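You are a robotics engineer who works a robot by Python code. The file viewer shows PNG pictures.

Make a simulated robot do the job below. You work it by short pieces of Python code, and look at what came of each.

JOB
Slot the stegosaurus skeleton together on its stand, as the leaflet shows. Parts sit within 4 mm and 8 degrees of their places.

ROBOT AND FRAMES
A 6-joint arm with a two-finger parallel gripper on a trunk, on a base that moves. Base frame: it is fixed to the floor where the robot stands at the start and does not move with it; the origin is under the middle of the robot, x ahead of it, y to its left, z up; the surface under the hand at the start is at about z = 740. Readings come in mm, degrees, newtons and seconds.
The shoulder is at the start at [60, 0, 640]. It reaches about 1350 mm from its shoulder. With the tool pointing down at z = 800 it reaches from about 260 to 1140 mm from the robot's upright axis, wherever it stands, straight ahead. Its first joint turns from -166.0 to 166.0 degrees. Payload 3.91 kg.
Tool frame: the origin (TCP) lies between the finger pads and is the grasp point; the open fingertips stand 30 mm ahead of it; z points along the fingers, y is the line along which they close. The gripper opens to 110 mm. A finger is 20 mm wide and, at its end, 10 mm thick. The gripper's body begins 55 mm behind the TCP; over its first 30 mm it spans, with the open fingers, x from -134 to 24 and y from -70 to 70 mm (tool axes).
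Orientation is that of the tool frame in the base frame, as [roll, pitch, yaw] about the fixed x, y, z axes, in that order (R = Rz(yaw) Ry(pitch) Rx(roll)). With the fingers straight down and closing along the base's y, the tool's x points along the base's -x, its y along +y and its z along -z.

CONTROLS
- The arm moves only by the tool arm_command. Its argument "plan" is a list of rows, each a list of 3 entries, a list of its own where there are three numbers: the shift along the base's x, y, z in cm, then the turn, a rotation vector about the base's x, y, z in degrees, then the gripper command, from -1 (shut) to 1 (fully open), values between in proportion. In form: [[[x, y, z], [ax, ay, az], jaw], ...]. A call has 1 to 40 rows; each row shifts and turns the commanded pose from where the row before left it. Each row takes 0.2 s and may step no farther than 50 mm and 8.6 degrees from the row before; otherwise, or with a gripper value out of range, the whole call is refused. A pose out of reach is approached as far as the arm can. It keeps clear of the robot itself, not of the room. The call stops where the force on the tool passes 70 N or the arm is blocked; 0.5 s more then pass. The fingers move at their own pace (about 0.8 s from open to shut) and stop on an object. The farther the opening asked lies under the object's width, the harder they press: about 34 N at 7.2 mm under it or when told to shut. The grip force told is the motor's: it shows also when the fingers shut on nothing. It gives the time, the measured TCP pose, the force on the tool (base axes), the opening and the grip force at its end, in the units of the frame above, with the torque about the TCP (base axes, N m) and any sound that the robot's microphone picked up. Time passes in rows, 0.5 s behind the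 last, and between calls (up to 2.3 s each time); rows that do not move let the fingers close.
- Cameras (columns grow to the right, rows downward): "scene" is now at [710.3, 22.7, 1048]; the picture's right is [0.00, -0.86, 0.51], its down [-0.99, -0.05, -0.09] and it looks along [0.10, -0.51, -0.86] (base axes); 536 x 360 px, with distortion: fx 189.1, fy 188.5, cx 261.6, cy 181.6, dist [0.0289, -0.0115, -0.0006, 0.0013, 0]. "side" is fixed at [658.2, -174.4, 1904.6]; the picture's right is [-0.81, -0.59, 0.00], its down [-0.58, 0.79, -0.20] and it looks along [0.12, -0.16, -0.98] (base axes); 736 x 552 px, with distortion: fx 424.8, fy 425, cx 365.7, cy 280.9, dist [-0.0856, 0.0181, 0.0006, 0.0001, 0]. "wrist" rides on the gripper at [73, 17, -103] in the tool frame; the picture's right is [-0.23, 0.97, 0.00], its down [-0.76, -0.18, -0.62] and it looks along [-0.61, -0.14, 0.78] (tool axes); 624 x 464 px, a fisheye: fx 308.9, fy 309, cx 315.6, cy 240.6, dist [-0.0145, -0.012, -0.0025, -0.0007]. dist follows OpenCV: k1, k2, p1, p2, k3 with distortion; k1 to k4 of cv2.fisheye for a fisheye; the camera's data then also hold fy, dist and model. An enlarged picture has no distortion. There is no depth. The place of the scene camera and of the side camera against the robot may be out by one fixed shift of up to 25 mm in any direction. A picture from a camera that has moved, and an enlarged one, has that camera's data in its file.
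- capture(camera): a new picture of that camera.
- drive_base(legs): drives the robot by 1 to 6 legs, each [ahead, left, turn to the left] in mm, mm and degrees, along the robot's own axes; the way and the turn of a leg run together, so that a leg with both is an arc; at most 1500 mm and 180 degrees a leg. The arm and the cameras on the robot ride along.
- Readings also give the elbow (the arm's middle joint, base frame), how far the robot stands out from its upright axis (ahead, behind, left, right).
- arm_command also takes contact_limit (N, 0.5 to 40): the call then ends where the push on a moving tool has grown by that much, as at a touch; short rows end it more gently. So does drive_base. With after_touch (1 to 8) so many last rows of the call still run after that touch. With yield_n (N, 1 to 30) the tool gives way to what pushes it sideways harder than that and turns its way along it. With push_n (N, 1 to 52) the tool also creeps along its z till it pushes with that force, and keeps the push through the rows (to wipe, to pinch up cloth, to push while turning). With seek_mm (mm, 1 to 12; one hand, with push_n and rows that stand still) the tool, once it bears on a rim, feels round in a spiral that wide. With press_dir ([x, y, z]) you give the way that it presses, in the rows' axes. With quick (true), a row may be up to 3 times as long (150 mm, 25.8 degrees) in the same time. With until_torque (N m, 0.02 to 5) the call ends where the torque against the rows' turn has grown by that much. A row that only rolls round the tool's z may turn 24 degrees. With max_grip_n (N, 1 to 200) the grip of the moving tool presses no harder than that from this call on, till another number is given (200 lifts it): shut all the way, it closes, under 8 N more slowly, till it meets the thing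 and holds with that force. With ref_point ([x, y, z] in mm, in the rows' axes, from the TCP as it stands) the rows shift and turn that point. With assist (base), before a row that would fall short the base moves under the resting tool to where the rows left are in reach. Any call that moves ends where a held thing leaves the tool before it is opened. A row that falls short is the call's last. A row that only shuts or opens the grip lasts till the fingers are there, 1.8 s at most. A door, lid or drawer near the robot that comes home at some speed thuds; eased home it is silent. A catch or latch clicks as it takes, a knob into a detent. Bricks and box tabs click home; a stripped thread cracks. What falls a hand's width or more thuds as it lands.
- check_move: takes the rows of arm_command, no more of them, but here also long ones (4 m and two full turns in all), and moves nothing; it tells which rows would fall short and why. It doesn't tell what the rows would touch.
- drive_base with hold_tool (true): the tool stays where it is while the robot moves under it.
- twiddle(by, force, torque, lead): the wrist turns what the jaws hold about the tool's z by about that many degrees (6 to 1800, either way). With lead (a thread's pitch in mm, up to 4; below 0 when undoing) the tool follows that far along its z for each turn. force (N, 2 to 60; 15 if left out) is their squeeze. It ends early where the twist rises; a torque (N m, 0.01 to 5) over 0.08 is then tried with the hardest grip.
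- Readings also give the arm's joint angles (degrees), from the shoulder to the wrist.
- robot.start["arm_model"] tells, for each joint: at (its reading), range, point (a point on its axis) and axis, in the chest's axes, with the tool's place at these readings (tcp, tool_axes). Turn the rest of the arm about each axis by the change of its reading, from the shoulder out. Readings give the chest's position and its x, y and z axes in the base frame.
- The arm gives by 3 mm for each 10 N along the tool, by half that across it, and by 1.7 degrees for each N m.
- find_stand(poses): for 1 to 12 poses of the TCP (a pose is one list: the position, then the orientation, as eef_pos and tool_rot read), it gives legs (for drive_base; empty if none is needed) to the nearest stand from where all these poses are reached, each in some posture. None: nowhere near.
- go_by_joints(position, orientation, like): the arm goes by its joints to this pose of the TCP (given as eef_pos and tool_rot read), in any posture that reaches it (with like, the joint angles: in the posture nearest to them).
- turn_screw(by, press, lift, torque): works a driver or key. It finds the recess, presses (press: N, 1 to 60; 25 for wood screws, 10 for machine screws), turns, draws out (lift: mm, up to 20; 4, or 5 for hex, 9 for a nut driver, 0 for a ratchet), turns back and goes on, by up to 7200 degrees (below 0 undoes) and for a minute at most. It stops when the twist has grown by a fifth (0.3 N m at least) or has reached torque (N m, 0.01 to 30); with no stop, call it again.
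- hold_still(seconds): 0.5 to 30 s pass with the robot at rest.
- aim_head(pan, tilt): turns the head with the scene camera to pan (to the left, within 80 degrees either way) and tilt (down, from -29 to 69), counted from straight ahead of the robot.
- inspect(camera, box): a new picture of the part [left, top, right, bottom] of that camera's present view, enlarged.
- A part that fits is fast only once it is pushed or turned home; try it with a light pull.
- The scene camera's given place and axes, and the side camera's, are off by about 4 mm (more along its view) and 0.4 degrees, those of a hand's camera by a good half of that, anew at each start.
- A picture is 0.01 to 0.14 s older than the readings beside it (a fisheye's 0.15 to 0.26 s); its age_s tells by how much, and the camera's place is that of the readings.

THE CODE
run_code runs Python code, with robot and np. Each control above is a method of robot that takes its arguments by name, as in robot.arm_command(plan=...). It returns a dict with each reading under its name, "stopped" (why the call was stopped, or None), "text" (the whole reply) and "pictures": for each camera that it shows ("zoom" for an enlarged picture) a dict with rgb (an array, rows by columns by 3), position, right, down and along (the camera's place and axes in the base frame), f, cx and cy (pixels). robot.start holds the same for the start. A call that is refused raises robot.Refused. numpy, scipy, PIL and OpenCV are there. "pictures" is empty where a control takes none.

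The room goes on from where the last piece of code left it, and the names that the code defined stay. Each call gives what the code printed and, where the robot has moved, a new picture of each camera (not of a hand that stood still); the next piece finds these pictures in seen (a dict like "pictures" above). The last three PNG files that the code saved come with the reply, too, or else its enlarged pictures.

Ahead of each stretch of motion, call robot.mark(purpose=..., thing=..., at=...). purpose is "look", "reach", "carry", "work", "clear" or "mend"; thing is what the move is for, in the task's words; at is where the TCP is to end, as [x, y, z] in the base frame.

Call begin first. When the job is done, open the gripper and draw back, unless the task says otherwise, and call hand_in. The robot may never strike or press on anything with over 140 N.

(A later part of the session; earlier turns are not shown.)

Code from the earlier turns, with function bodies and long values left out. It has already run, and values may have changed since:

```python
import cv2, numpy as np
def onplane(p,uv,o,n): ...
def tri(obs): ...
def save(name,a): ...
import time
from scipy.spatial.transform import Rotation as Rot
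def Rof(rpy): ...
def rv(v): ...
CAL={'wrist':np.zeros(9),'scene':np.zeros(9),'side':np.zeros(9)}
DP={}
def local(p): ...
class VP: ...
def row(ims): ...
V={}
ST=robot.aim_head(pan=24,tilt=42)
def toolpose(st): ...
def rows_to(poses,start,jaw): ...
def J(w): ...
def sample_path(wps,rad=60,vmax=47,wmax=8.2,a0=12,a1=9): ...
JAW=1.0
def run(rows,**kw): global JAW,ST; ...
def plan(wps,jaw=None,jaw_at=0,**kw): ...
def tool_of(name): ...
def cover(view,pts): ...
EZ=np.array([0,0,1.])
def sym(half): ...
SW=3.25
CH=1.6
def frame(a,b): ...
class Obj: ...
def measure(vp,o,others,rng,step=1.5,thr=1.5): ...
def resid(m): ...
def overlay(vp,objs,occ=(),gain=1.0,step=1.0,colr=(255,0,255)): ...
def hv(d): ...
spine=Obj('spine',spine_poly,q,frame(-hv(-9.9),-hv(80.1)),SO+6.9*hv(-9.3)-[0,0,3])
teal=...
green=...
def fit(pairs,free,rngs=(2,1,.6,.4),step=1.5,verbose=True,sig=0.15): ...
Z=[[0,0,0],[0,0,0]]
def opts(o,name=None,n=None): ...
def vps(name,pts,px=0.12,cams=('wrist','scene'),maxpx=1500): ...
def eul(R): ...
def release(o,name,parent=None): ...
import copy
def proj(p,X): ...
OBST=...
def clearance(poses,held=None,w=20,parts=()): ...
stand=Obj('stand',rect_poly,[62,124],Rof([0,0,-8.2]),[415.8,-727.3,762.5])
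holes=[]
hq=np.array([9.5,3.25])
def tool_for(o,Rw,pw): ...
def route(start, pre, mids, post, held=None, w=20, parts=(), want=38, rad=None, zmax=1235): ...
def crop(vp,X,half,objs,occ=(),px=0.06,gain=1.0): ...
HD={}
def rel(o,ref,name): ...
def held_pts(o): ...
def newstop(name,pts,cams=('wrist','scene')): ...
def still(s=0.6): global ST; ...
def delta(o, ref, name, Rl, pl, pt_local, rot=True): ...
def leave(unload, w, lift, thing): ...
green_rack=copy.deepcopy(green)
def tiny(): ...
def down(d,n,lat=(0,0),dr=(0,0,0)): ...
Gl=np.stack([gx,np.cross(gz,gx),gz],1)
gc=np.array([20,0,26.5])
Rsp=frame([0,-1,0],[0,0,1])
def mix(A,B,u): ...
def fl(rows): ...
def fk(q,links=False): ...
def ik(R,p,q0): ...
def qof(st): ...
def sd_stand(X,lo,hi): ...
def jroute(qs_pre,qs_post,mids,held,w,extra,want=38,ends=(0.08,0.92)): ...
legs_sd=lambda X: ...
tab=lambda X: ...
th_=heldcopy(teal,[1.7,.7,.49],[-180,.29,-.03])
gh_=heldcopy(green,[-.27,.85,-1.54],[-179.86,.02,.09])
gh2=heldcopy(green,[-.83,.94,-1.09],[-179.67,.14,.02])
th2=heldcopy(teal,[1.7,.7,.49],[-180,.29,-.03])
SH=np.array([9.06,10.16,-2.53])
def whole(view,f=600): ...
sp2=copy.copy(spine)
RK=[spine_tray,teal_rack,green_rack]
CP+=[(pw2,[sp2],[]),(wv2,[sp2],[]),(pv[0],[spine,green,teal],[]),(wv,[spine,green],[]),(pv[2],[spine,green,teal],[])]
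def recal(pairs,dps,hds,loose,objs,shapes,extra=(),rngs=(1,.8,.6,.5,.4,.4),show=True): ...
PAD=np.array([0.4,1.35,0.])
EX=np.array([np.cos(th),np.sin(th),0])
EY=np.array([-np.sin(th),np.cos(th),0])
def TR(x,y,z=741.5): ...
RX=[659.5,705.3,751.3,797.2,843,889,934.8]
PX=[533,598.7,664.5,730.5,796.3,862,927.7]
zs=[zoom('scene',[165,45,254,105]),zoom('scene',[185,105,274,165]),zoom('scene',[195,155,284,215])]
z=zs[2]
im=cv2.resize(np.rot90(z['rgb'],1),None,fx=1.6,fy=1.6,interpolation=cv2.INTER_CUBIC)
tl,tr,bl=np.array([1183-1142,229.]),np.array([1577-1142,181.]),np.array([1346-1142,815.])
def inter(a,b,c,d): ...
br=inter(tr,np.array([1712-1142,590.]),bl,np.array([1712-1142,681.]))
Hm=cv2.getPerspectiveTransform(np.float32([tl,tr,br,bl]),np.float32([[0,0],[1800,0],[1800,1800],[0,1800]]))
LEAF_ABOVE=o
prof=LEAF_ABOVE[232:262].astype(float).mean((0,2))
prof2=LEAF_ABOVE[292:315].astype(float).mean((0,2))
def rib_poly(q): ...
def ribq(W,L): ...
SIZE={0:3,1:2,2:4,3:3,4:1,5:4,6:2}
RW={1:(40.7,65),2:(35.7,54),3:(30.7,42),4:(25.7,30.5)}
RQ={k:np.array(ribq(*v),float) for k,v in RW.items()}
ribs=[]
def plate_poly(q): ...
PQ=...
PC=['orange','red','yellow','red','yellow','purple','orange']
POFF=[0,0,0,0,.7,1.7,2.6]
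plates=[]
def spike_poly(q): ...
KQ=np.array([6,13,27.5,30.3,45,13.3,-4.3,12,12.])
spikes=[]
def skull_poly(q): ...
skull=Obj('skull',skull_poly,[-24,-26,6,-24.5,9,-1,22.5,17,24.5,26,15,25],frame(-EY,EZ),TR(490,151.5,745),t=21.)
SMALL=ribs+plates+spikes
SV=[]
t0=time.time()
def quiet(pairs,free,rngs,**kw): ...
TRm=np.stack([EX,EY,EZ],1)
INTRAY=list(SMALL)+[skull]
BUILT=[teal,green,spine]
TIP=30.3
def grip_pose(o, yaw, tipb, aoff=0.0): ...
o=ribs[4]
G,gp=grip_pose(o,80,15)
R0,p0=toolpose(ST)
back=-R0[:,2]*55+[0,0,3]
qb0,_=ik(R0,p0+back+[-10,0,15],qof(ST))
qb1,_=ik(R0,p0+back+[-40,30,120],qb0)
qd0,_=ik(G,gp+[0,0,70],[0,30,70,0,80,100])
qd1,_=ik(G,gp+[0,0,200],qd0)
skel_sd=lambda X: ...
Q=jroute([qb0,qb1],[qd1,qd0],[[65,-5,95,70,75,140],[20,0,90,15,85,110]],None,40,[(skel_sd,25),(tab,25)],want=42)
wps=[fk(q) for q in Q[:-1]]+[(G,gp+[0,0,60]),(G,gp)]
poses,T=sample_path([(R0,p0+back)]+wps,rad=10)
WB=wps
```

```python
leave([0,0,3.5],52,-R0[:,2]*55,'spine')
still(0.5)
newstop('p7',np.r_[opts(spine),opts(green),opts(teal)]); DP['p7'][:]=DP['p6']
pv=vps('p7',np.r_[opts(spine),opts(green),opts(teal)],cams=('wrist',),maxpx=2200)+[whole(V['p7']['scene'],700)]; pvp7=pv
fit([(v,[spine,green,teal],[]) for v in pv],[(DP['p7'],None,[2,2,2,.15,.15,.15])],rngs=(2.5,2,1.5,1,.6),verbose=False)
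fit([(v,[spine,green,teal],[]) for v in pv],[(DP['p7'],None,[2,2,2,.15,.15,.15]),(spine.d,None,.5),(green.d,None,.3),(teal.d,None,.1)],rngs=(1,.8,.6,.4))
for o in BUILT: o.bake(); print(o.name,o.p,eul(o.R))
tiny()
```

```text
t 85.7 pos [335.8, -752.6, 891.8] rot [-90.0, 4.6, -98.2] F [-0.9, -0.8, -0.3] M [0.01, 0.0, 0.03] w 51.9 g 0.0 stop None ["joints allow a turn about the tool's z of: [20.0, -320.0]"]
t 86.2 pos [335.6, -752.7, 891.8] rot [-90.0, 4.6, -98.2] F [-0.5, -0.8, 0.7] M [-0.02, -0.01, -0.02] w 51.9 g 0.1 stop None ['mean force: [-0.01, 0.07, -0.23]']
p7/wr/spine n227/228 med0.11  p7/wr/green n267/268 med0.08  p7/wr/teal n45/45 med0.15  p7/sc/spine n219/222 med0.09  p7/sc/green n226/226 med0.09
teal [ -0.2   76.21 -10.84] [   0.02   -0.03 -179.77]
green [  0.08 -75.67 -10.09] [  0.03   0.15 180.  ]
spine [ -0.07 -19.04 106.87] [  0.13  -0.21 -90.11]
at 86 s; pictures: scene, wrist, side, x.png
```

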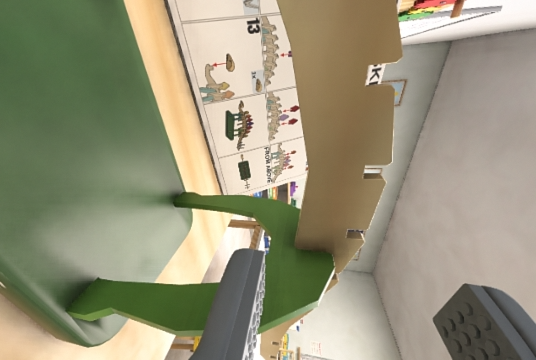

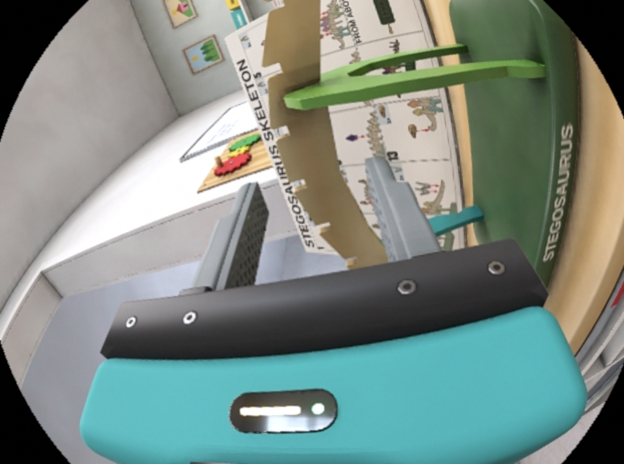

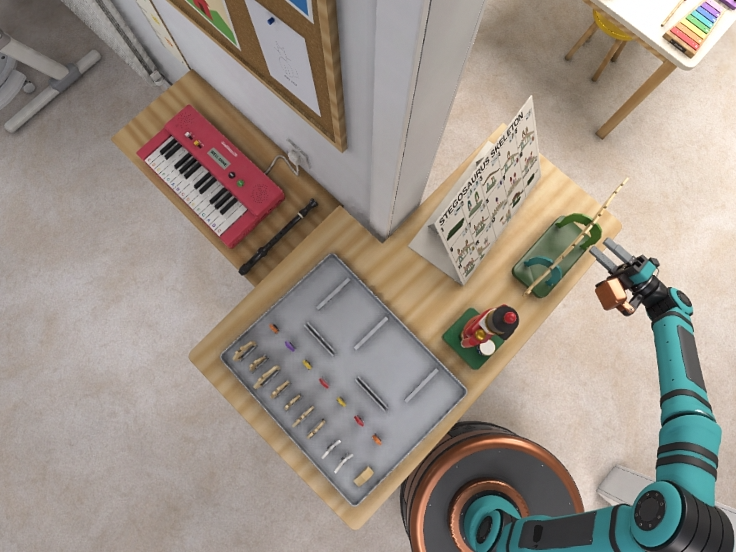

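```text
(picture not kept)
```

```python
CNT=[0]
def nm_(s): CNT[0]+=1; return '%s%d_'%(s,CNT[0])
def near(objs,p,n): return sorted(objs,key=lambda o:np.linalg.norm(o.pose()[1]-p))[:n]
def score(pv,objs,occ):
    s=0
    for v in pv:
        for o in objs:
            m=measure(v,o,list(objs)+list(occ),0.4)
            if m is not None and len(m['S']): s+=(m['w']*np.exp(-(resid(m)/0.15)**2)).sum()
    return s
def fit_dp(name,pv,refs,occ,starts=((0,0,0),),rngs=(2,1.5,1,.6)):
    best=None; d0=DP[name].copy()
    for s in starts:
        DP[name][:]=d0; DP[name][:3]+=s
        fit([(v,refs,occ) for v in pv],[(DP[name],None,[2,2,2,.12,.12,.12],np.r_[DP[name][:3],0,0,0])],rngs=rngs,verbose=False)
        sc=score(pv,refs,occ)
        if best is None or sc>best[0]: best=(sc,DP[name].copy())
    DP[name][:]=best[1]
def at_grasp(o):
    name=nm_('g'); refs=near([x for x in INTRAY if x is not skull or o is skull],o.p,3); P=np.concatenate([opts(x) for x in refs]); newstop(name,P)
    pv=vps(name,P,maxpx=1800); occ=[x for x in INTRAY if x not in refs]; y=tool_of(name)[0][:,1]
    fit_dp(name,pv,refs,occ,starts=(y*0,y*2,-y*2))
    fit([(v,refs,occ) for v in pv],[(DP[name],None,[2,2,2,.12,.12,.12],np.r_[DP[name][:3],0,0,0])],rngs=(.6,.4))
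    return name,pv
def reach(o,G,gp,w,wps=None,RAD=None,thing=None):
    if wps is None:
        R0,p0=toolpose(ST); RAD=[150,150,50]
        wps=route((R0,p0),[],[(mix(R0,G,.3),[590,-490,1130]),(mix(R0,G,.6),[660,-300,1090])],[(G,gp+[0,0,95]),(G,gp)],None,w=w,rad=RAD)
    rows,poses=plan(wps,jaw=J(w),jaw_at=0.5,rad=RAD,a1=7); cl=clearance(poses,None,w); 
    c2=clearance(poses[:-6],None,w,parts=[x for x in INTRAY])[0]; c3=clearance(poses[2:],None,w,parts=BUILT)[0]; print(cl,'tray',min((v[0],k) for k,v in c2.items() if k not in OBST),'built',min((v[0],k) for k,v in c3.items() if k not in OBST))
    assert min(v[0] for v in cl[0].values())>25 and len(rows)<=38
    c=robot.check_move(plan=fl(rows))['text']; assert 'every row' in c,c
    robot.mark(purpose='reach',thing=thing,at=[float(a) for a in gp])
    st=run(rows+[Z+[J(w)]]*2); assert not st['stopped']
def grasp(o,yaw,tipb,aoff=0.,close=True):
    name,pv=at_grasp(o); Rt,pt=tool_of(name); G,gp=grip_pose(o,yaw,tipb,aoff)
    e=Rt.T@(gp-pt); dr=np.degrees(Rot.from_matrix(G@Rt.T).as_rotvec()); print('off (tool)',e,dr,'DP',DP[name])
    assert np.abs(e).max()<6
    if not close: return name,pv
    e=e*(np.abs(e)>[1.5,.5,1.0]); dr=dr*(np.abs(dr)>0.5)
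    rows=([[Rt@e/10,dr,JAW]] if np.any(e) or np.any(dr) else [])+[Z+[-1]]
    run(rows)
    n2=nm_('h'); newstop(n2,opts(o)); DP[n2][:]=0
    # start from the pose that the pads give it
    Ro,po=o.pose(); A=G.T@Ro; t=Rt.T@(po-pt)-e; t[1]=PAD[1]
    o.held=True; o.parent=None; o.R,o.p=A,t; o.d[:]=0; INTRAY.remove(o)
    pv=vps(n2,opts(o,n2))
    fit([(v,[o],[]) for v in pv],[(o.d,None,[1.5,.3,1.5,.3,.7,.3])],rngs=(2,1.5,1,.6,.4)); o.bake()
    print('in hand',o.p,eul(o.R),'tips at b',(o.R.T@(PAD+[0,0,TIP]-o.p))); return n2,pv
o=ribs[4]
reach(o,G,gp,26,wps=WB,RAD=10,thing='largest rib')
name,pv=grasp(o,80,15,close=False)
save('o1.png',row([crop(v,o.W([0,0,10]),(34,34),[o],INTRAY,px=0.12) for v in pv]))
```

```text
({'nut': (41, 14, 18), 'leaf': (57, 14, 3), 'door': (43, 18, 14)}, 983, 33) tray (113, 'rib4') built (40, 'spine')
t 93.7 pos [858.8, 8.1, 853.2] rot [-180.0, -0.2, 79.6] F [-0.1, 0.0, -0.3] M [-0.01, 0.01, 0.0] w 26.2 g 0.1 stop None ['mean force: [0.13, -0.34, -0.14]', "joints allow a turn about the tool's z of: [70.0, -270.0]"]
g1_/wr/rib4 n204/208 med0.12  g1_/wr/rib3 n112/124 med0.17  g1_/wr/rib5 n141/161 med0.12  g1_/sc/rib4 n129/130 med0.08  g1_/sc/rib3 n70/70 med0.07  g1_/sc/rib5 n165/169 med0.11
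off (tool) [-3.33 -0.4   1.21] [-0.17  0.15  0.22] DP [ 1.46  0.65 -0.73 -0.07 -0.1  -0.01]
at 94 s; pictures: scene, wrist, side, o1.png
```

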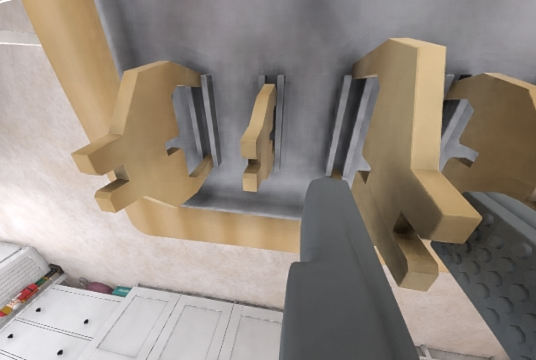

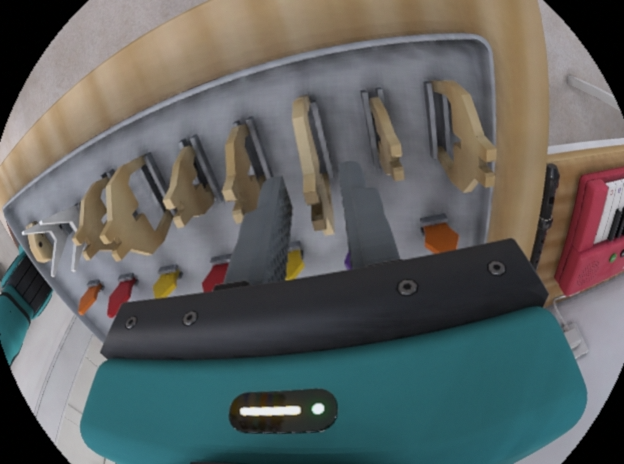

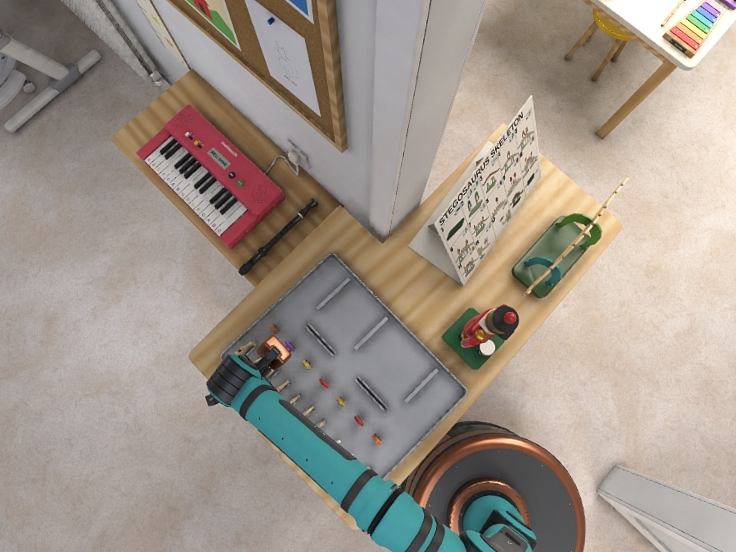

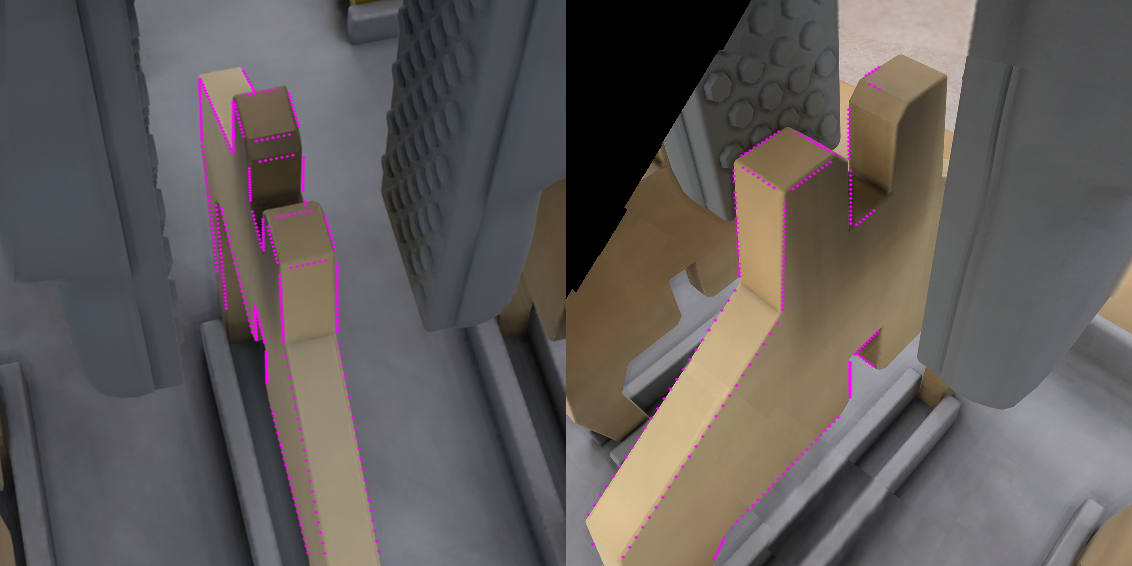

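```python
sp3=copy.copy(sp2); sp3.d=np.zeros(6); sp3.R=Gl.T@rv([.15,-.09,-.11]); sp3.R=rv([.15,-.09,-.11])@Gl.T; sp3.p=np.array([1.71,1.43,20.18])-sp3.R@gc
CP=[(v,[sp3 if x is spine else x for x in a],b) for v,a,b in CP]
CP+=[(v,[spine,green,teal],[]) for v in pvp7]
nG=name; CP+=[(v,ribs[3:6],[x for x in INTRAY if x not in ribs[3:6]]) for v in pv]+[(v,[x for x in a if x in ribs[3:6]],[x for x in SMALL if x not in ribs[3:6]]+b[-1:]) for v,a,b in SV if any(x in ribs[3:6] for x in a)]
KS=('t1','t2','a3','g1','g2','g3','p1','p3','p7',nG)
t0=time.time()
sd=recal(CP,KS,KS[1:]+('p2',),('t1',),RK+[th_,th2,gh_,gh2,teal,green,stand,spine,sp2,sp3]+ribs[3:6],RK,[(hq,None,.3)]+[(h_.d,[0,2],.2) for h_ in holes],rngs=(1.2,1,.8,.6,.5,.4),show=False)
print(time.time()-t0,CAL,SH,sd[24:27],{k:DP[k] for k in KS},max(np.abs(HD[k]).max() for k in KS[1:]),sep='\n')
for x in (th_,th2,gh_,gh2): print(x.p+x.R@[0,0,x.q[0]],eul(x.R))
for x in BUILT+[stand]: print(x.name,x.p,eul(x.R))
for x in ribs[3:6]: print(x.p@TRm)
quiet(CP[-30:],[(DP[nG],[0],1e-3)],(.4,))
save('o1.png',row([crop(v,o.W([0,0,10]),(34,34),[o],INTRAY,px=0.12) for v in pv]))
```

```text
103.17849659919739
{'wrist': array([ 0.98,  1.84, -1.56, -0.14,  0.04,  0.06,  0.  ,  0.  ,  0.  ]), 'scene': array([-1.33,  0.14, -3.75, -0.28,  0.11, -0.25,  0.  ,  0.  ,  0.  ]), 'side': array([-1.37, -2.44, -2.58, -0.11,  0.1 , -0.11,  8.77, 11.06, -2.45]), 'scene0': array([-0.1 , -0.71, -3.06, -0.31,  0.02, -0.34,  9.06, 10.16, -2.53])}
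[10.88  9.72  0.06]
[0.09 0.07 0.12]
{'t1': array([ 0.34,  0.33, -1.26,  0.13,  0.02,  0.05]), 't2': array([ 1.41, -0.06,  0.22, -0.03, -0.01,  0.01]), 'a3': array([ 0.16, -1.29,  0.88,  0.01, -0.  , -0.01]), 'g1': array([-0.56,  0.64,  0.31,  0.12,  0.08, -0.02]), 'g2': array([ 0.28,  1.22, -0.37,  0.07,  0.03,  0.09]), 'g3': array([ 0.25, -0.92,  0.28, -0.02, -0.05, -0.03]), 'p1': array([ 1.4 ,  0.42, -1.04, -0.03,  0.03,  0.06]), 'p3': array([-1.75,  0.38,  0.53,  0.04,  0.03,  0.03]), 'p7': array([-1.03, -0.57, -1.06, -0.02,  0.02,  0.01]), 'g1_': array([ 0.98,  1.04, -0.51, -0.01, -0.01, -0.  ])}
0.05089213377762555
[ 1.23  1.53 -1.84] [-179.96    0.24    0.02]
[ 1.3   1.54 -1.86] [179.93   0.25  -0.16]
[-0.93  1.67 -4.18] [-179.89    0.01    0.05]
[-1.13  1.79 -3.52] [-179.68    0.08    0.02]
teal [ -0.18  76.12 -10.79] [  -0.12   -0.09 -179.79]
green [ -0.12 -76.13 -10.76] [   0.      0.05 -179.97]
spine [ -0.11 -19.59 106.17] [ -0.2   -0.18 -90.03]
stand [ 417.43 -725.36  763.57] [-0.03 -0.06 -8.16]
[797.45 157.83 784.4 ]
[843.58 157.85 806.51]
[889.72 157.8  773.53]
spine 0.06 0.05 0.07 0.04 0.06 0.04 0.05 0.05 0.04 0.05 0.04 0.12 0.03 0.09 0.08 0.08 | teal 0.04 0.04 0.04 0.03 0.05 0.06 0.17 0.11 0.11 | h0 0.10 0.02 | h1 0.09 0.01 0.03 | h2 0.03 0.02 0.10 | h3 0.09 0.02 0.03 0.49 | green 0.05 0.06 0.04 0.06 0.03 0.13 0.09 0.03 0.17 0.08 0.09 | rib3 0.10 0.07 0.09 0.08 0.08 0.06 0.07 0.08 | rib4 0.05 0.07 0.07 0.10 0.07 | rib5 0.09 0.11 0.06 0.08 0.06 0.05 |
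at 94 s; pictures: o1.png
```

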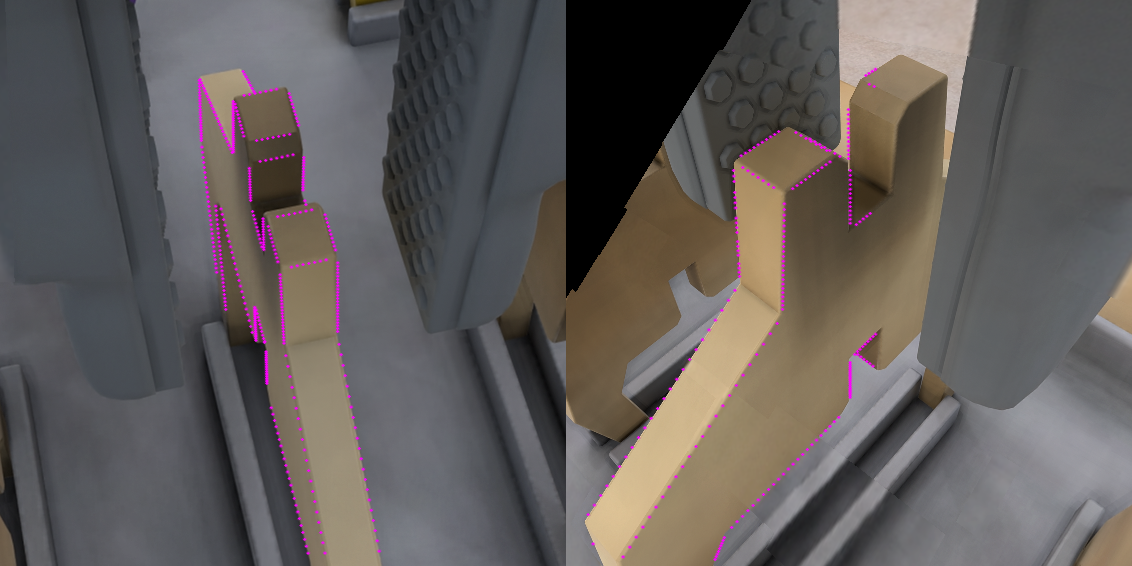

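```python
for x in SMALL+[skull]:
    if x not in ribs[3:6]: x.p=x.p+TRm@[-.25,.33,1.22]
Rt,pt=tool_of(nG); cw,cs_=[VP(v.view,o.W([0,0,10]),(34,34),0.12) for v in pv]
for lab,vp,uv,y in [('w +y near',cw,(182,386),15.6),('w -y near',cw,(425,330),-12.4),('w -y far',cw,(383,190),-12.4),('s +y near',cs_,(919-566,359),15.6),('s -y near',cs_,(727-566,221),-12.4),('s -y far',cs_,(839-566,147),-12.4)]:
    print(lab,Rt.T@(onplane(vp.pic(),uv,pt+Rt@[0,y,0],Rt[:,1])[0]-pt))
print(tri([(cw.pic(),(383,190)),(cs_.pic(),(727-566,221))])[0]@Rt-pt@Rt,tri([(cw.pic(),(425,330)),(cs_.pic(),(839-566,147))])[0]@Rt-pt@Rt)
```

```text
w +y near [ 7.32 15.6  35.91]
w -y near [  9.44 -12.4   30.08]
w -y far [ -9.03 -12.4   28.83]
s +y near [-8.83 15.6  29.92]
s -y near [ -9.16 -12.4   29.5 ]
s -y far [ 10.2  -12.4   30.27]
[ -9.26 -12.42  29.36] [  9.7  -12.15  29.74]
at 94 s; pictures: none, as the robot has not moved
```

```python
PAD=np.array([0.3,1.62,0.]); TIP=29.7; SHD=[.02,.02,.02,.04,.04,.02]
name,pv=grasp(o,80,15)
def seat_rib(i): return spine.R@Rof([0,0,-90]) , None
def target_on(parent,pl,Rl,o,yaw):
    # part o seated at pl (parent frame) with orientation Rl or Rl turned half round, whichever gives the hand this yaw
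    A,t=parent.pose(); best=None
    for k in (0,180):
        Rr=Rl@Rof([0,0,k]); T,p=tool_for(o,A@Rr,t+A@pl); c=T[:,0]@hv(yaw)
        if best is None or c>best[0]: best=(c,Rr,T,p)
    return best[1:]
slot=lambda i:np.array([spine.q[i],0,spine.q[9+i]])
Rl,A,t=target_on(spine,slot(3)+[0,0,28],Rof([0,0,90]),o,172); print(t,eul(A))
def carry(o,A,t,thing,seat,lift=80,drop=110,RAD=(50,150,150,60),mids=([680,-300,1100],[600,-520,1140]),skip=7):
    R0,p0=toolpose(ST); RAD=list(RAD)
    wps=route((R0,p0),[(R0,p0+[0,0,lift])],[(mix(R0,A,.55),mids[0]),(mix(R0,A,.85),mids[1])],[(A,t+[0,0,drop]),(A,t)],o,w=8,rad=RAD)
    rows,poses=plan(wps,rad=RAD,a1=7); cl=clearance(poses,o,8)
    c2=clearance(poses,o,8,parts=INTRAY)[0]; c3=clearance(poses[:-4],o,8,parts=BUILT)[0]
    m2=min([(v[0],k) for k,v in c2.items() if k not in OBST]+[(999,'')]); m3=min((v[0],k) for k,v in c3.items() if k not in OBST); print(cl,'tray',m2,'built',m3)
    assert min(v[0] for v in cl[0].values())>25 and len(rows)<=37 and m2[0]>4 and m3[0]>4
    c=robot.check_move(plan=fl(rows))['text']; assert 'every row' in c,c
    robot.mark(purpose='carry',thing=thing,at=[float(a) for a in t-[0,0,seat]])
    st=run(rows+[Z+[JAW]]*3); assert not st['stopped']
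tiny()
```

```text
g2_/wr/rib4 n205/208 med0.06  g2_/wr/rib3 n122/123 med0.12  g2_/wr/rib5 n152/161 med0.07  g2_/sc/rib4 n129/129 med0.06  g2_/sc/rib3 n69/70 med0.07  g2_/sc/rib5 n166/169 med0.08
off (tool) [-3.22 -0.44  0.74] [-0.17  0.01  0.26] DP [ 0.99  1.04 -0.59 -0.04 -0.03 -0.  ]
t 94.5 pos [857.5, 5.4, 852.7] rot [-180.0, -0.3, 79.6] F [0.2, 0.7, 0.2] M [0.03, -0.05, 0.02] w 5.0 g 33.5 stop None ["joints allow a turn about the tool's z of: [70.0, -270.0]"]
h3_/wr/rib4 n82/82 med0.07  h3_/sc/rib4 n89/89 med0.09
in hand [ 0.37  1.5  44.83] [179.81  -0.08 179.98] tips at b [ 0.05  0.07 15.13]
[ 414.87 -745.6   977.87] [-179.99   -0.06  171.78]
at 94 s; pictures: scene, wrist, side, x.png
```

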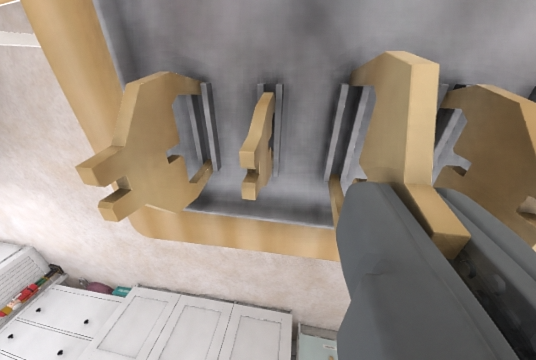

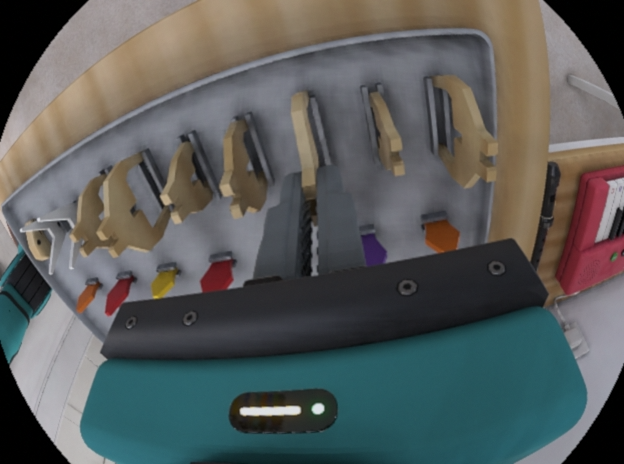

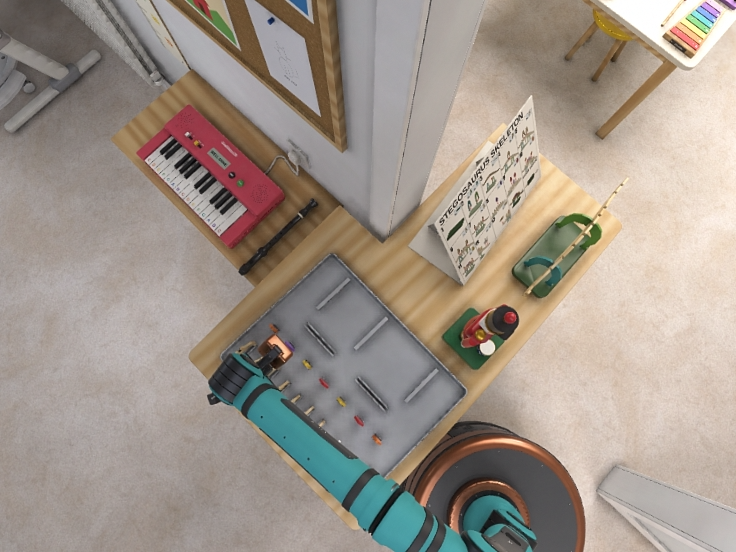

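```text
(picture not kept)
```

```python
def at_seat(o,parent,pl,Rl,hs=(.3,.1,.3,.2,.4,.2),nref=3):
    name=nm_('s'); c=parent.W(pl); others=[x for x in near([b for b in BUILT if b is not spine],c,nref)]
    Ps=opts(spine); P=np.concatenate([Ps[np.linalg.norm(Ps-c,axis=1)<95]]+[opts(x)[np.linalg.norm(opts(x)-c,axis=1)<95] for x in others]); refs=[spine]+others
    newstop(name,np.r_[held_pts(o),P]); pv=vps(name,np.r_[opts(o,name),P],maxpx=1900); occ=[b for b in BUILT if b not in refs]
    fit([(v,[o],BUILT) for v in pv],[(o.d,None,hs)],rngs=(1,.6,.4),verbose=False); o.bake()
    Rt=tool_of(name)[0]
    fit_dp(name,pv,refs,occ+[o],starts=(Rt[:,0]*0,Rt[:,1]*1.5,-Rt[:,1]*1.5,Rt[:,0]*1.5,-Rt[:,0]*1.5))
    fit([(v,refs+[o],occ) for v in pv],[(DP[name],None,[2,2,2,.12,.12,.12],np.r_[DP[name][:3],0,0,0]),(o.d,None,hs)]+[(x.d,None,[.1,.1,.1,.3,.3,.3]) for x in others if x not in (teal,green)],rngs=(.6,.4,.4),step=1.)
    for x in refs+[o]: x.bake()
    R,p=rel(o,parent,name); A=parent.pose()[0]
    print('off seat (stand axes)',stand.R.T@A@(p-pl),'turn',stand.R.T@A@np.degrees(Rot.from_matrix(R@Rl.T).as_rotvec()),'DP',DP[name],'in hand',o.p,eul(o.R))
    return name,pv
def pic_seat(pv,o,c,half=30,px=0.12): save('o1.png',row([crop(v,c,(half,half),[o]+BUILT,px=px) for v in pv]))
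carry(o,A,t,'largest rib',28)
o.zmin=None
name,pv=at_seat(o,spine,slot(3),Rl)
pic_seat(pv,o,spine.W(slot(3)+[0,0,14]))
```

```text
via [[730.0, -261.0, 995.0], [591.0, -508.0, 1132.0]]
({'nut': (38, 14, 144), 'leaf': (57, 14, 58), 'door': (39, 12, 18)}, 1041, 28) tray (29, 'rib3') built (34, 'spine')
t 101.4 pos [416.1, -747.1, 978.8] rot [-180.0, 0.0, 172.1] F [-0.4, 0.7, 1.1] M [0.02, -0.01, 0.03] w 5.0 g 33.8 stop None ['mean force: [-0.07, -0.16, -0.18]', "joints allow a turn about the tool's z of: [220.0, -110.0]"]
s4_/wr/spine n357/424 med0.09  s4_/wr/green n213/215 med0.15  s4_/wr/teal n14/218 med0.28  s4_/wr/rib4 n138/138 med0.06  s4_/sc/spine n306/400 med0.12  s4_/sc/green n20/179 med0.34  s4_/sc/teal n60/69 med0.10  s4_/sc/rib4 n224/225 med0.08
off seat (stand axes) [ 1.29 -3.08 29.06] turn [ 0.11 -0.33  0.16] DP [-0.29 -1.74  0.41 -0.02  0.12 -0.  ] in hand [ 0.14  1.45 44.87] [ 179.87    0.24 -179.86]
at 101 s; pictures: scene, wrist, side, o1.png
```

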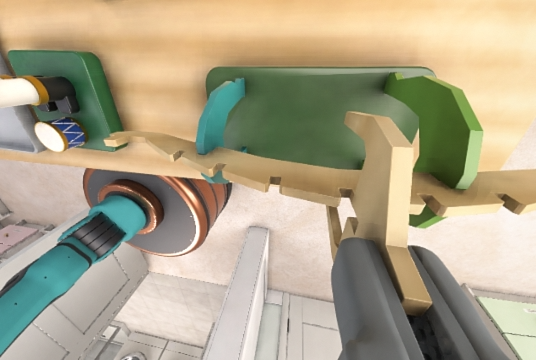

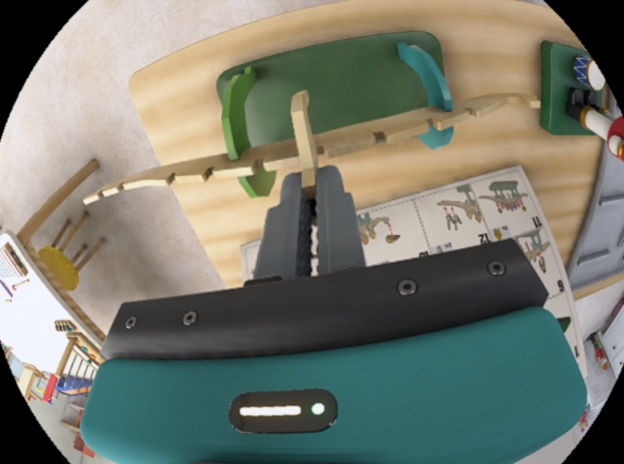

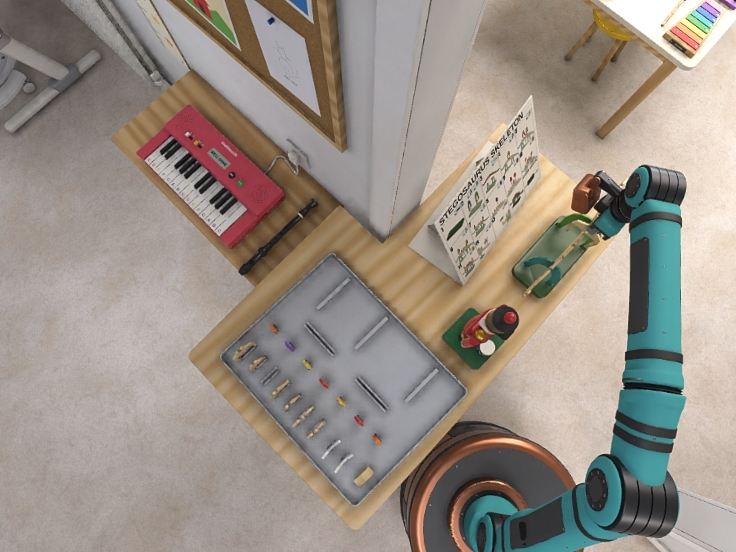

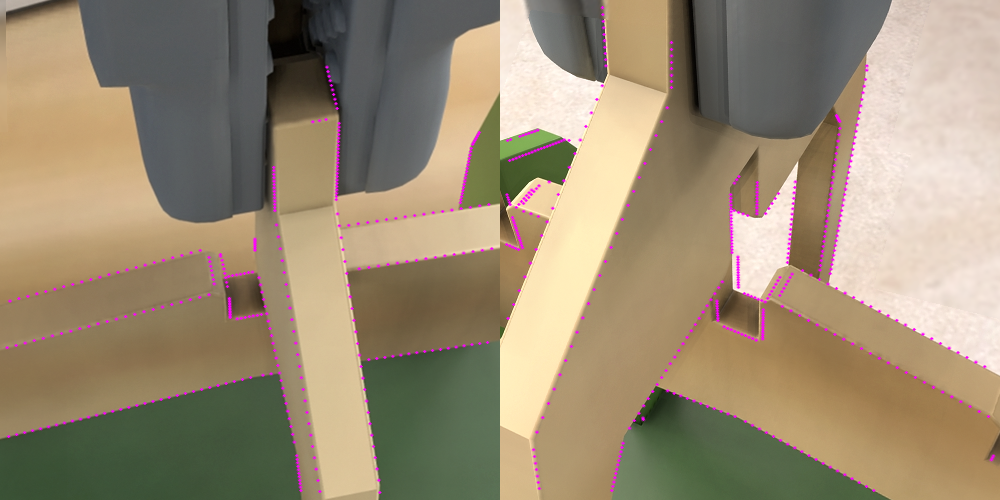

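```python
P=np.r_[opts(spine)[np.abs((opts(spine)-spine.W(slot(3)))@stand.R[:,1])<130],opts(green),opts(teal)]
for c in ('wrist','scene'): cover(V[name][c],P)
pv=vps(name,np.r_[opts(o,name),P],cams=('wrist',),maxpx=2200)+[whole(V[name]['scene'],800)]
for s in (-2,-1,0,1,2):
    d0=DP[name].copy(); DP[name][1]+=s
    fit([(v,BUILT,[o]) for v in pv],[(DP[name],None,[2,2,2,.12,.12,.12],np.r_[DP[name][:3],0,0,0])],rngs=(1,.8,.6,.4),verbose=False); print(s,DP[name],score(pv,BUILT,[o])); DP[name][:]=d0
fit([(v,BUILT,[o]) for v in pv],[(DP[name],None,[2,2,2,.12,.12,.12],np.r_[DP[name][:3],0,0,0])],rngs=(1,.8,.6,.4))
save('o1.png',row([cv2.resize(overlay(v,BUILT+[o]),None,fx=950/v.W,fy=950/v.W,interpolation=cv2.INTER_AREA) for v in pv]))
```

```text
-2 [-1.03 -4.04  0.5   0.32 -0.14 -0.01] 337.44034074888634
-1 [-0.14 -1.95  0.24  0.09  0.2   0.03] 511.0412310540986
0 [-0.11 -1.95  0.23  0.09  0.22  0.03] 511.333765583885
1 [ 0.   -1.55  0.16  0.01  0.27  0.04] 463.0528677524477
2 [ 0.1  -0.94  0.12 -0.1   0.32  0.05] 411.52621139999474
s4_/wr/teal n26/203 med0.11  s4_/wr/green n164/184 med0.15  s4_/wr/spine n341/403 med0.10  s4_/sc/teal n176/178 med0.11  s4_/sc/green n57/163 med0.37  s4_/sc/spine n357/454 med0.14
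at 101 s; pictures: o1.png
```

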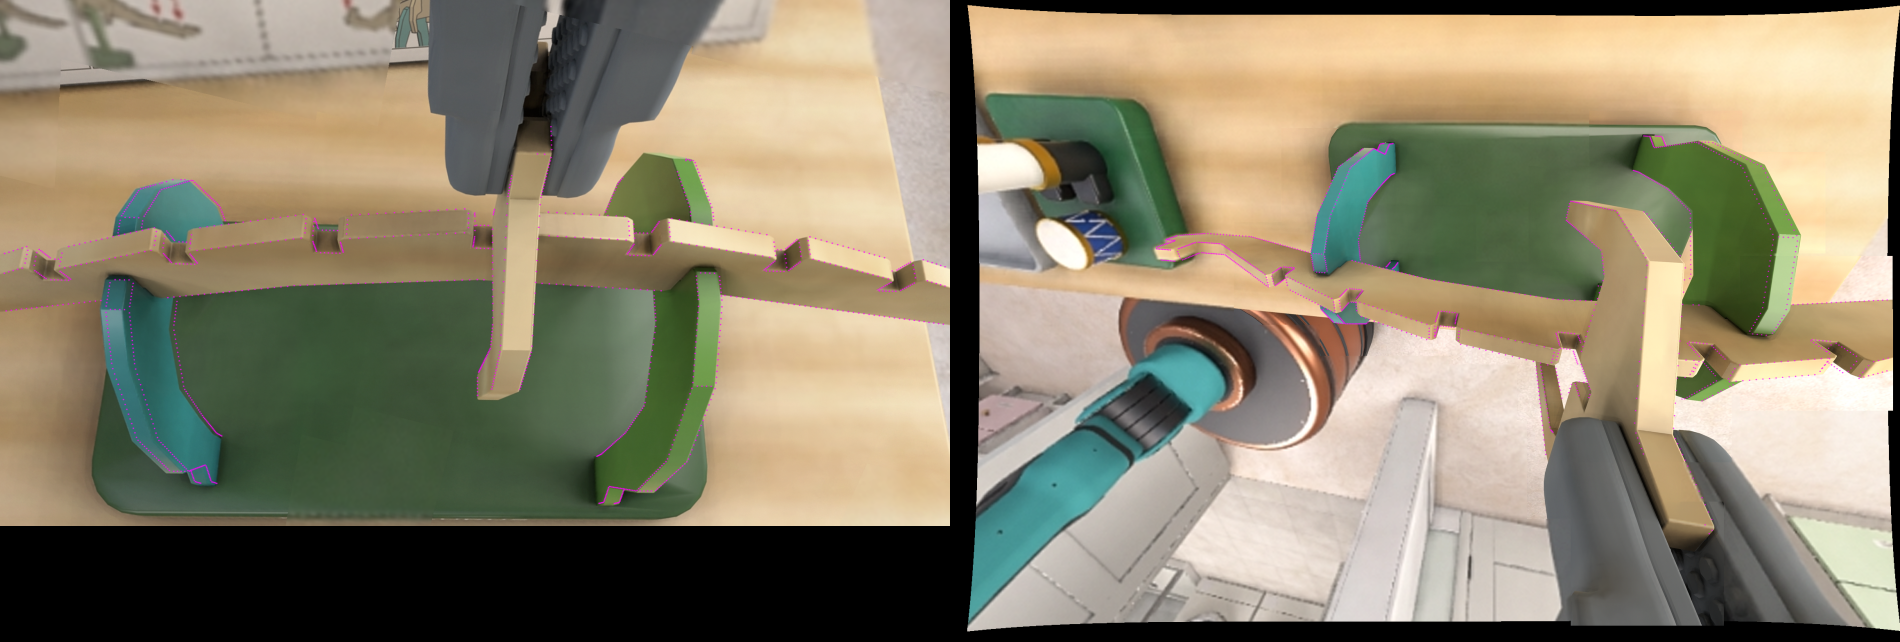

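```python
def each(name,pv,refs,occ):
    d0=DP[name].copy()
    for v in pv:
        DP[name][:]=d0; fit_dp(name,[v],refs,occ,starts=((0,0,0),(0,1.5,0),(0,-1.5,0)),rngs=(1.5,1,.6,.4)); print(v.view.cam,DP[name],tool_of(name)[1],round(score([v],refs,occ)))
    DP[name][:]=d0
each(name,pv,BUILT,[o])
still(0.6)
name,pv=at_seat(o,spine,slot(3),Rl); each(name,pv,BUILT,[o])
tiny()
```

```text
wrist [ 0.35 -2.41 -1.24 -0.03  0.19 -0.05] [ 416.02 -749.53  977.32] 384
scene [-0.78 -1.09 -0.42 -0.05  0.05  0.03] [ 414.88 -748.2   978.15] 356
t 102.0 pos [416.2, -747.2, 978.5] rot [179.9, 0.0, 172.1] F [-0.3, 0.3, -0.1] M [0.01, 0.02, 0.02] w 5.0 g 34.2 stop None ['mean force: [-0.26, -0.14, -0.29]']
s5_/wr/spine n414/419 med0.09  s5_/wr/green n215/216 med0.11  s5_/wr/teal n155/224 med0.13  s5_/wr/rib4 n138/138 med0.05  s5_/sc/spine n389/392 med0.09  s5_/sc/green n153/186 med0.14  s5_/sc/teal n58/69 med0.20  s5_/sc/rib4 n222/224 med0.08
off seat (stand axes) [ 1.   -2.65 27.99] turn [ 0.1  -0.31  0.09] DP [-0.48 -1.13 -0.27 -0.06  0.15 -0.05] in hand [ 0.2   1.44 44.92] [ 179.87    0.27 -179.85]
wrist [-0.47 -1.13 -0.26 -0.07  0.15 -0.07] [ 415.27 -748.39  977.97] 277
scene [-0.67 -1.03 -0.38 -0.09  0.1   0.03] [ 415.06 -748.29  977.85] 228
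at 102 s; pictures: scene, wrist, side, x.png
```

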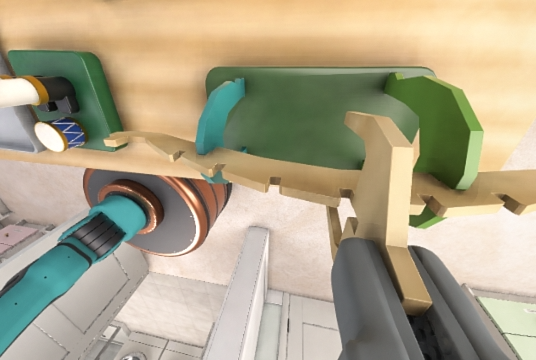

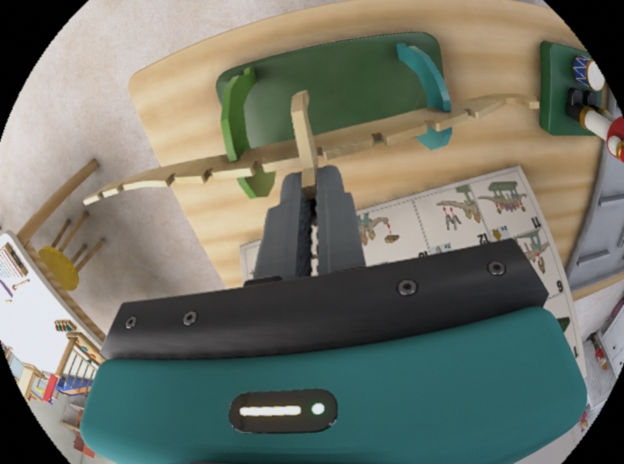

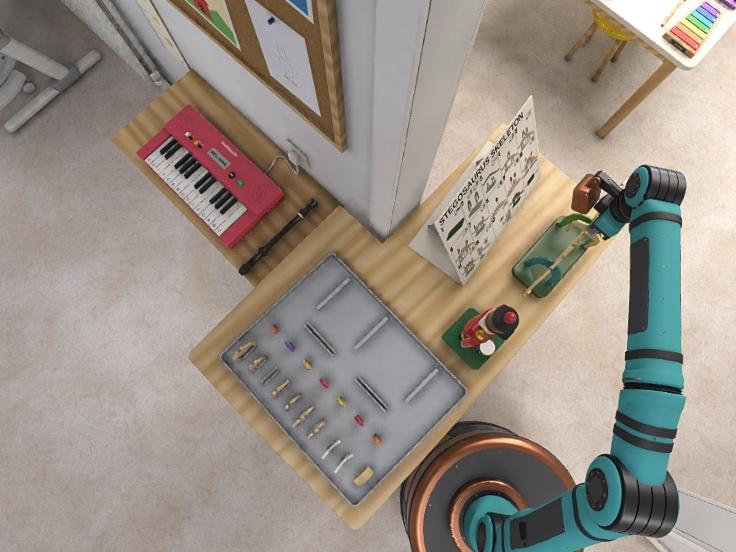

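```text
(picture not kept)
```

```python
def insert(o,parent,pl,Rl,name,first=3.,extra=3.,limit=4.,thing='',v=2.5):
    R,p=rel(o,parent,name); h=(p-pl)[2] 
    dp,dr=delta(o,parent,name,Rl,pl+np.array([0,0,h]),np.zeros(3)); dr=dr*(np.abs(dr)>0.4)
    if not np.any(dr): dp,_=delta(o,parent,name,Rl,pl+np.array([0,0,h]),np.zeros(3),rot=False)
    robot.mark(purpose='work',thing=thing,at=[float(a) for a in np.array(ST['eef_pos'])+dp-[0,0,h]])
    z0=ST['eef_pos'][2]; d=h+extra-first
    run(down(first,2,dp,dr)+down(d,int(np.ceil(d/v))),contact_limit=limit); print('needed',round(h,1),'sank',round(z0-ST['eef_pos'][2],1))
insert(o,spine,slot(3),Rl,name,limit=3,thing='largest rib into the middle slot')
still(0.5)
name,pv=at_seat(o,spine,slot(3),Rl)
pic_seat(pv,o,spine.W(slot(3)+[0,0,8]))
```

```text
t 105.5 pos [414.8, -744.6, 950.3] rot [179.9, -0.1, 172.1] F [-0.2, 0.2, -0.5] M [0.03, 0.0, 0.0] w 5.0 g 33.7 stop stopped in row 14: the force on the tool changed by as much as was asked; the commanded pose now lies on the row's line, as far along as the tool got ["joints allow a turn about the tool's z of: [220.0, -110.0]", "stopped in row 14: the force on the tool changed by as much as was asked; the commanded pose now lies on the row's line, as far along as the tool got"]
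needed 28.0 sank 28.2
t 106.0 pos [414.8, -744.6, 950.4] rot [179.9, 0.0, 172.1] F [0.1, 0.4, -0.2] M [0.01, -0.01, 0.0] w 5.0 g 33.9 stop None ['mean force: [-0.45, 0.15, 0.2]']
s6_/wr/spine n365/367 med0.07  s6_/wr/green n183/205 med0.21  s6_/wr/teal n134/232 med0.16  s6_/wr/rib4 n131/133 med0.06  s6_/sc/spine n260/265 med0.10  s6_/sc/green n152/155 med0.08  s6_/sc/teal n77/98 med0.15  s6_/sc/rib4 n153/154 med0.08
off seat (stand axes) [0.13 0.16 0.02] turn [ 0.14 -0.53  0.11] DP [-0.64 -0.25 -0.51  0.06 -0.03  0.04] in hand [ 0.16  1.45 44.93] [ 179.84    0.36 -179.87]
at 106 s; pictures: scene, wrist, side, o1.png
```

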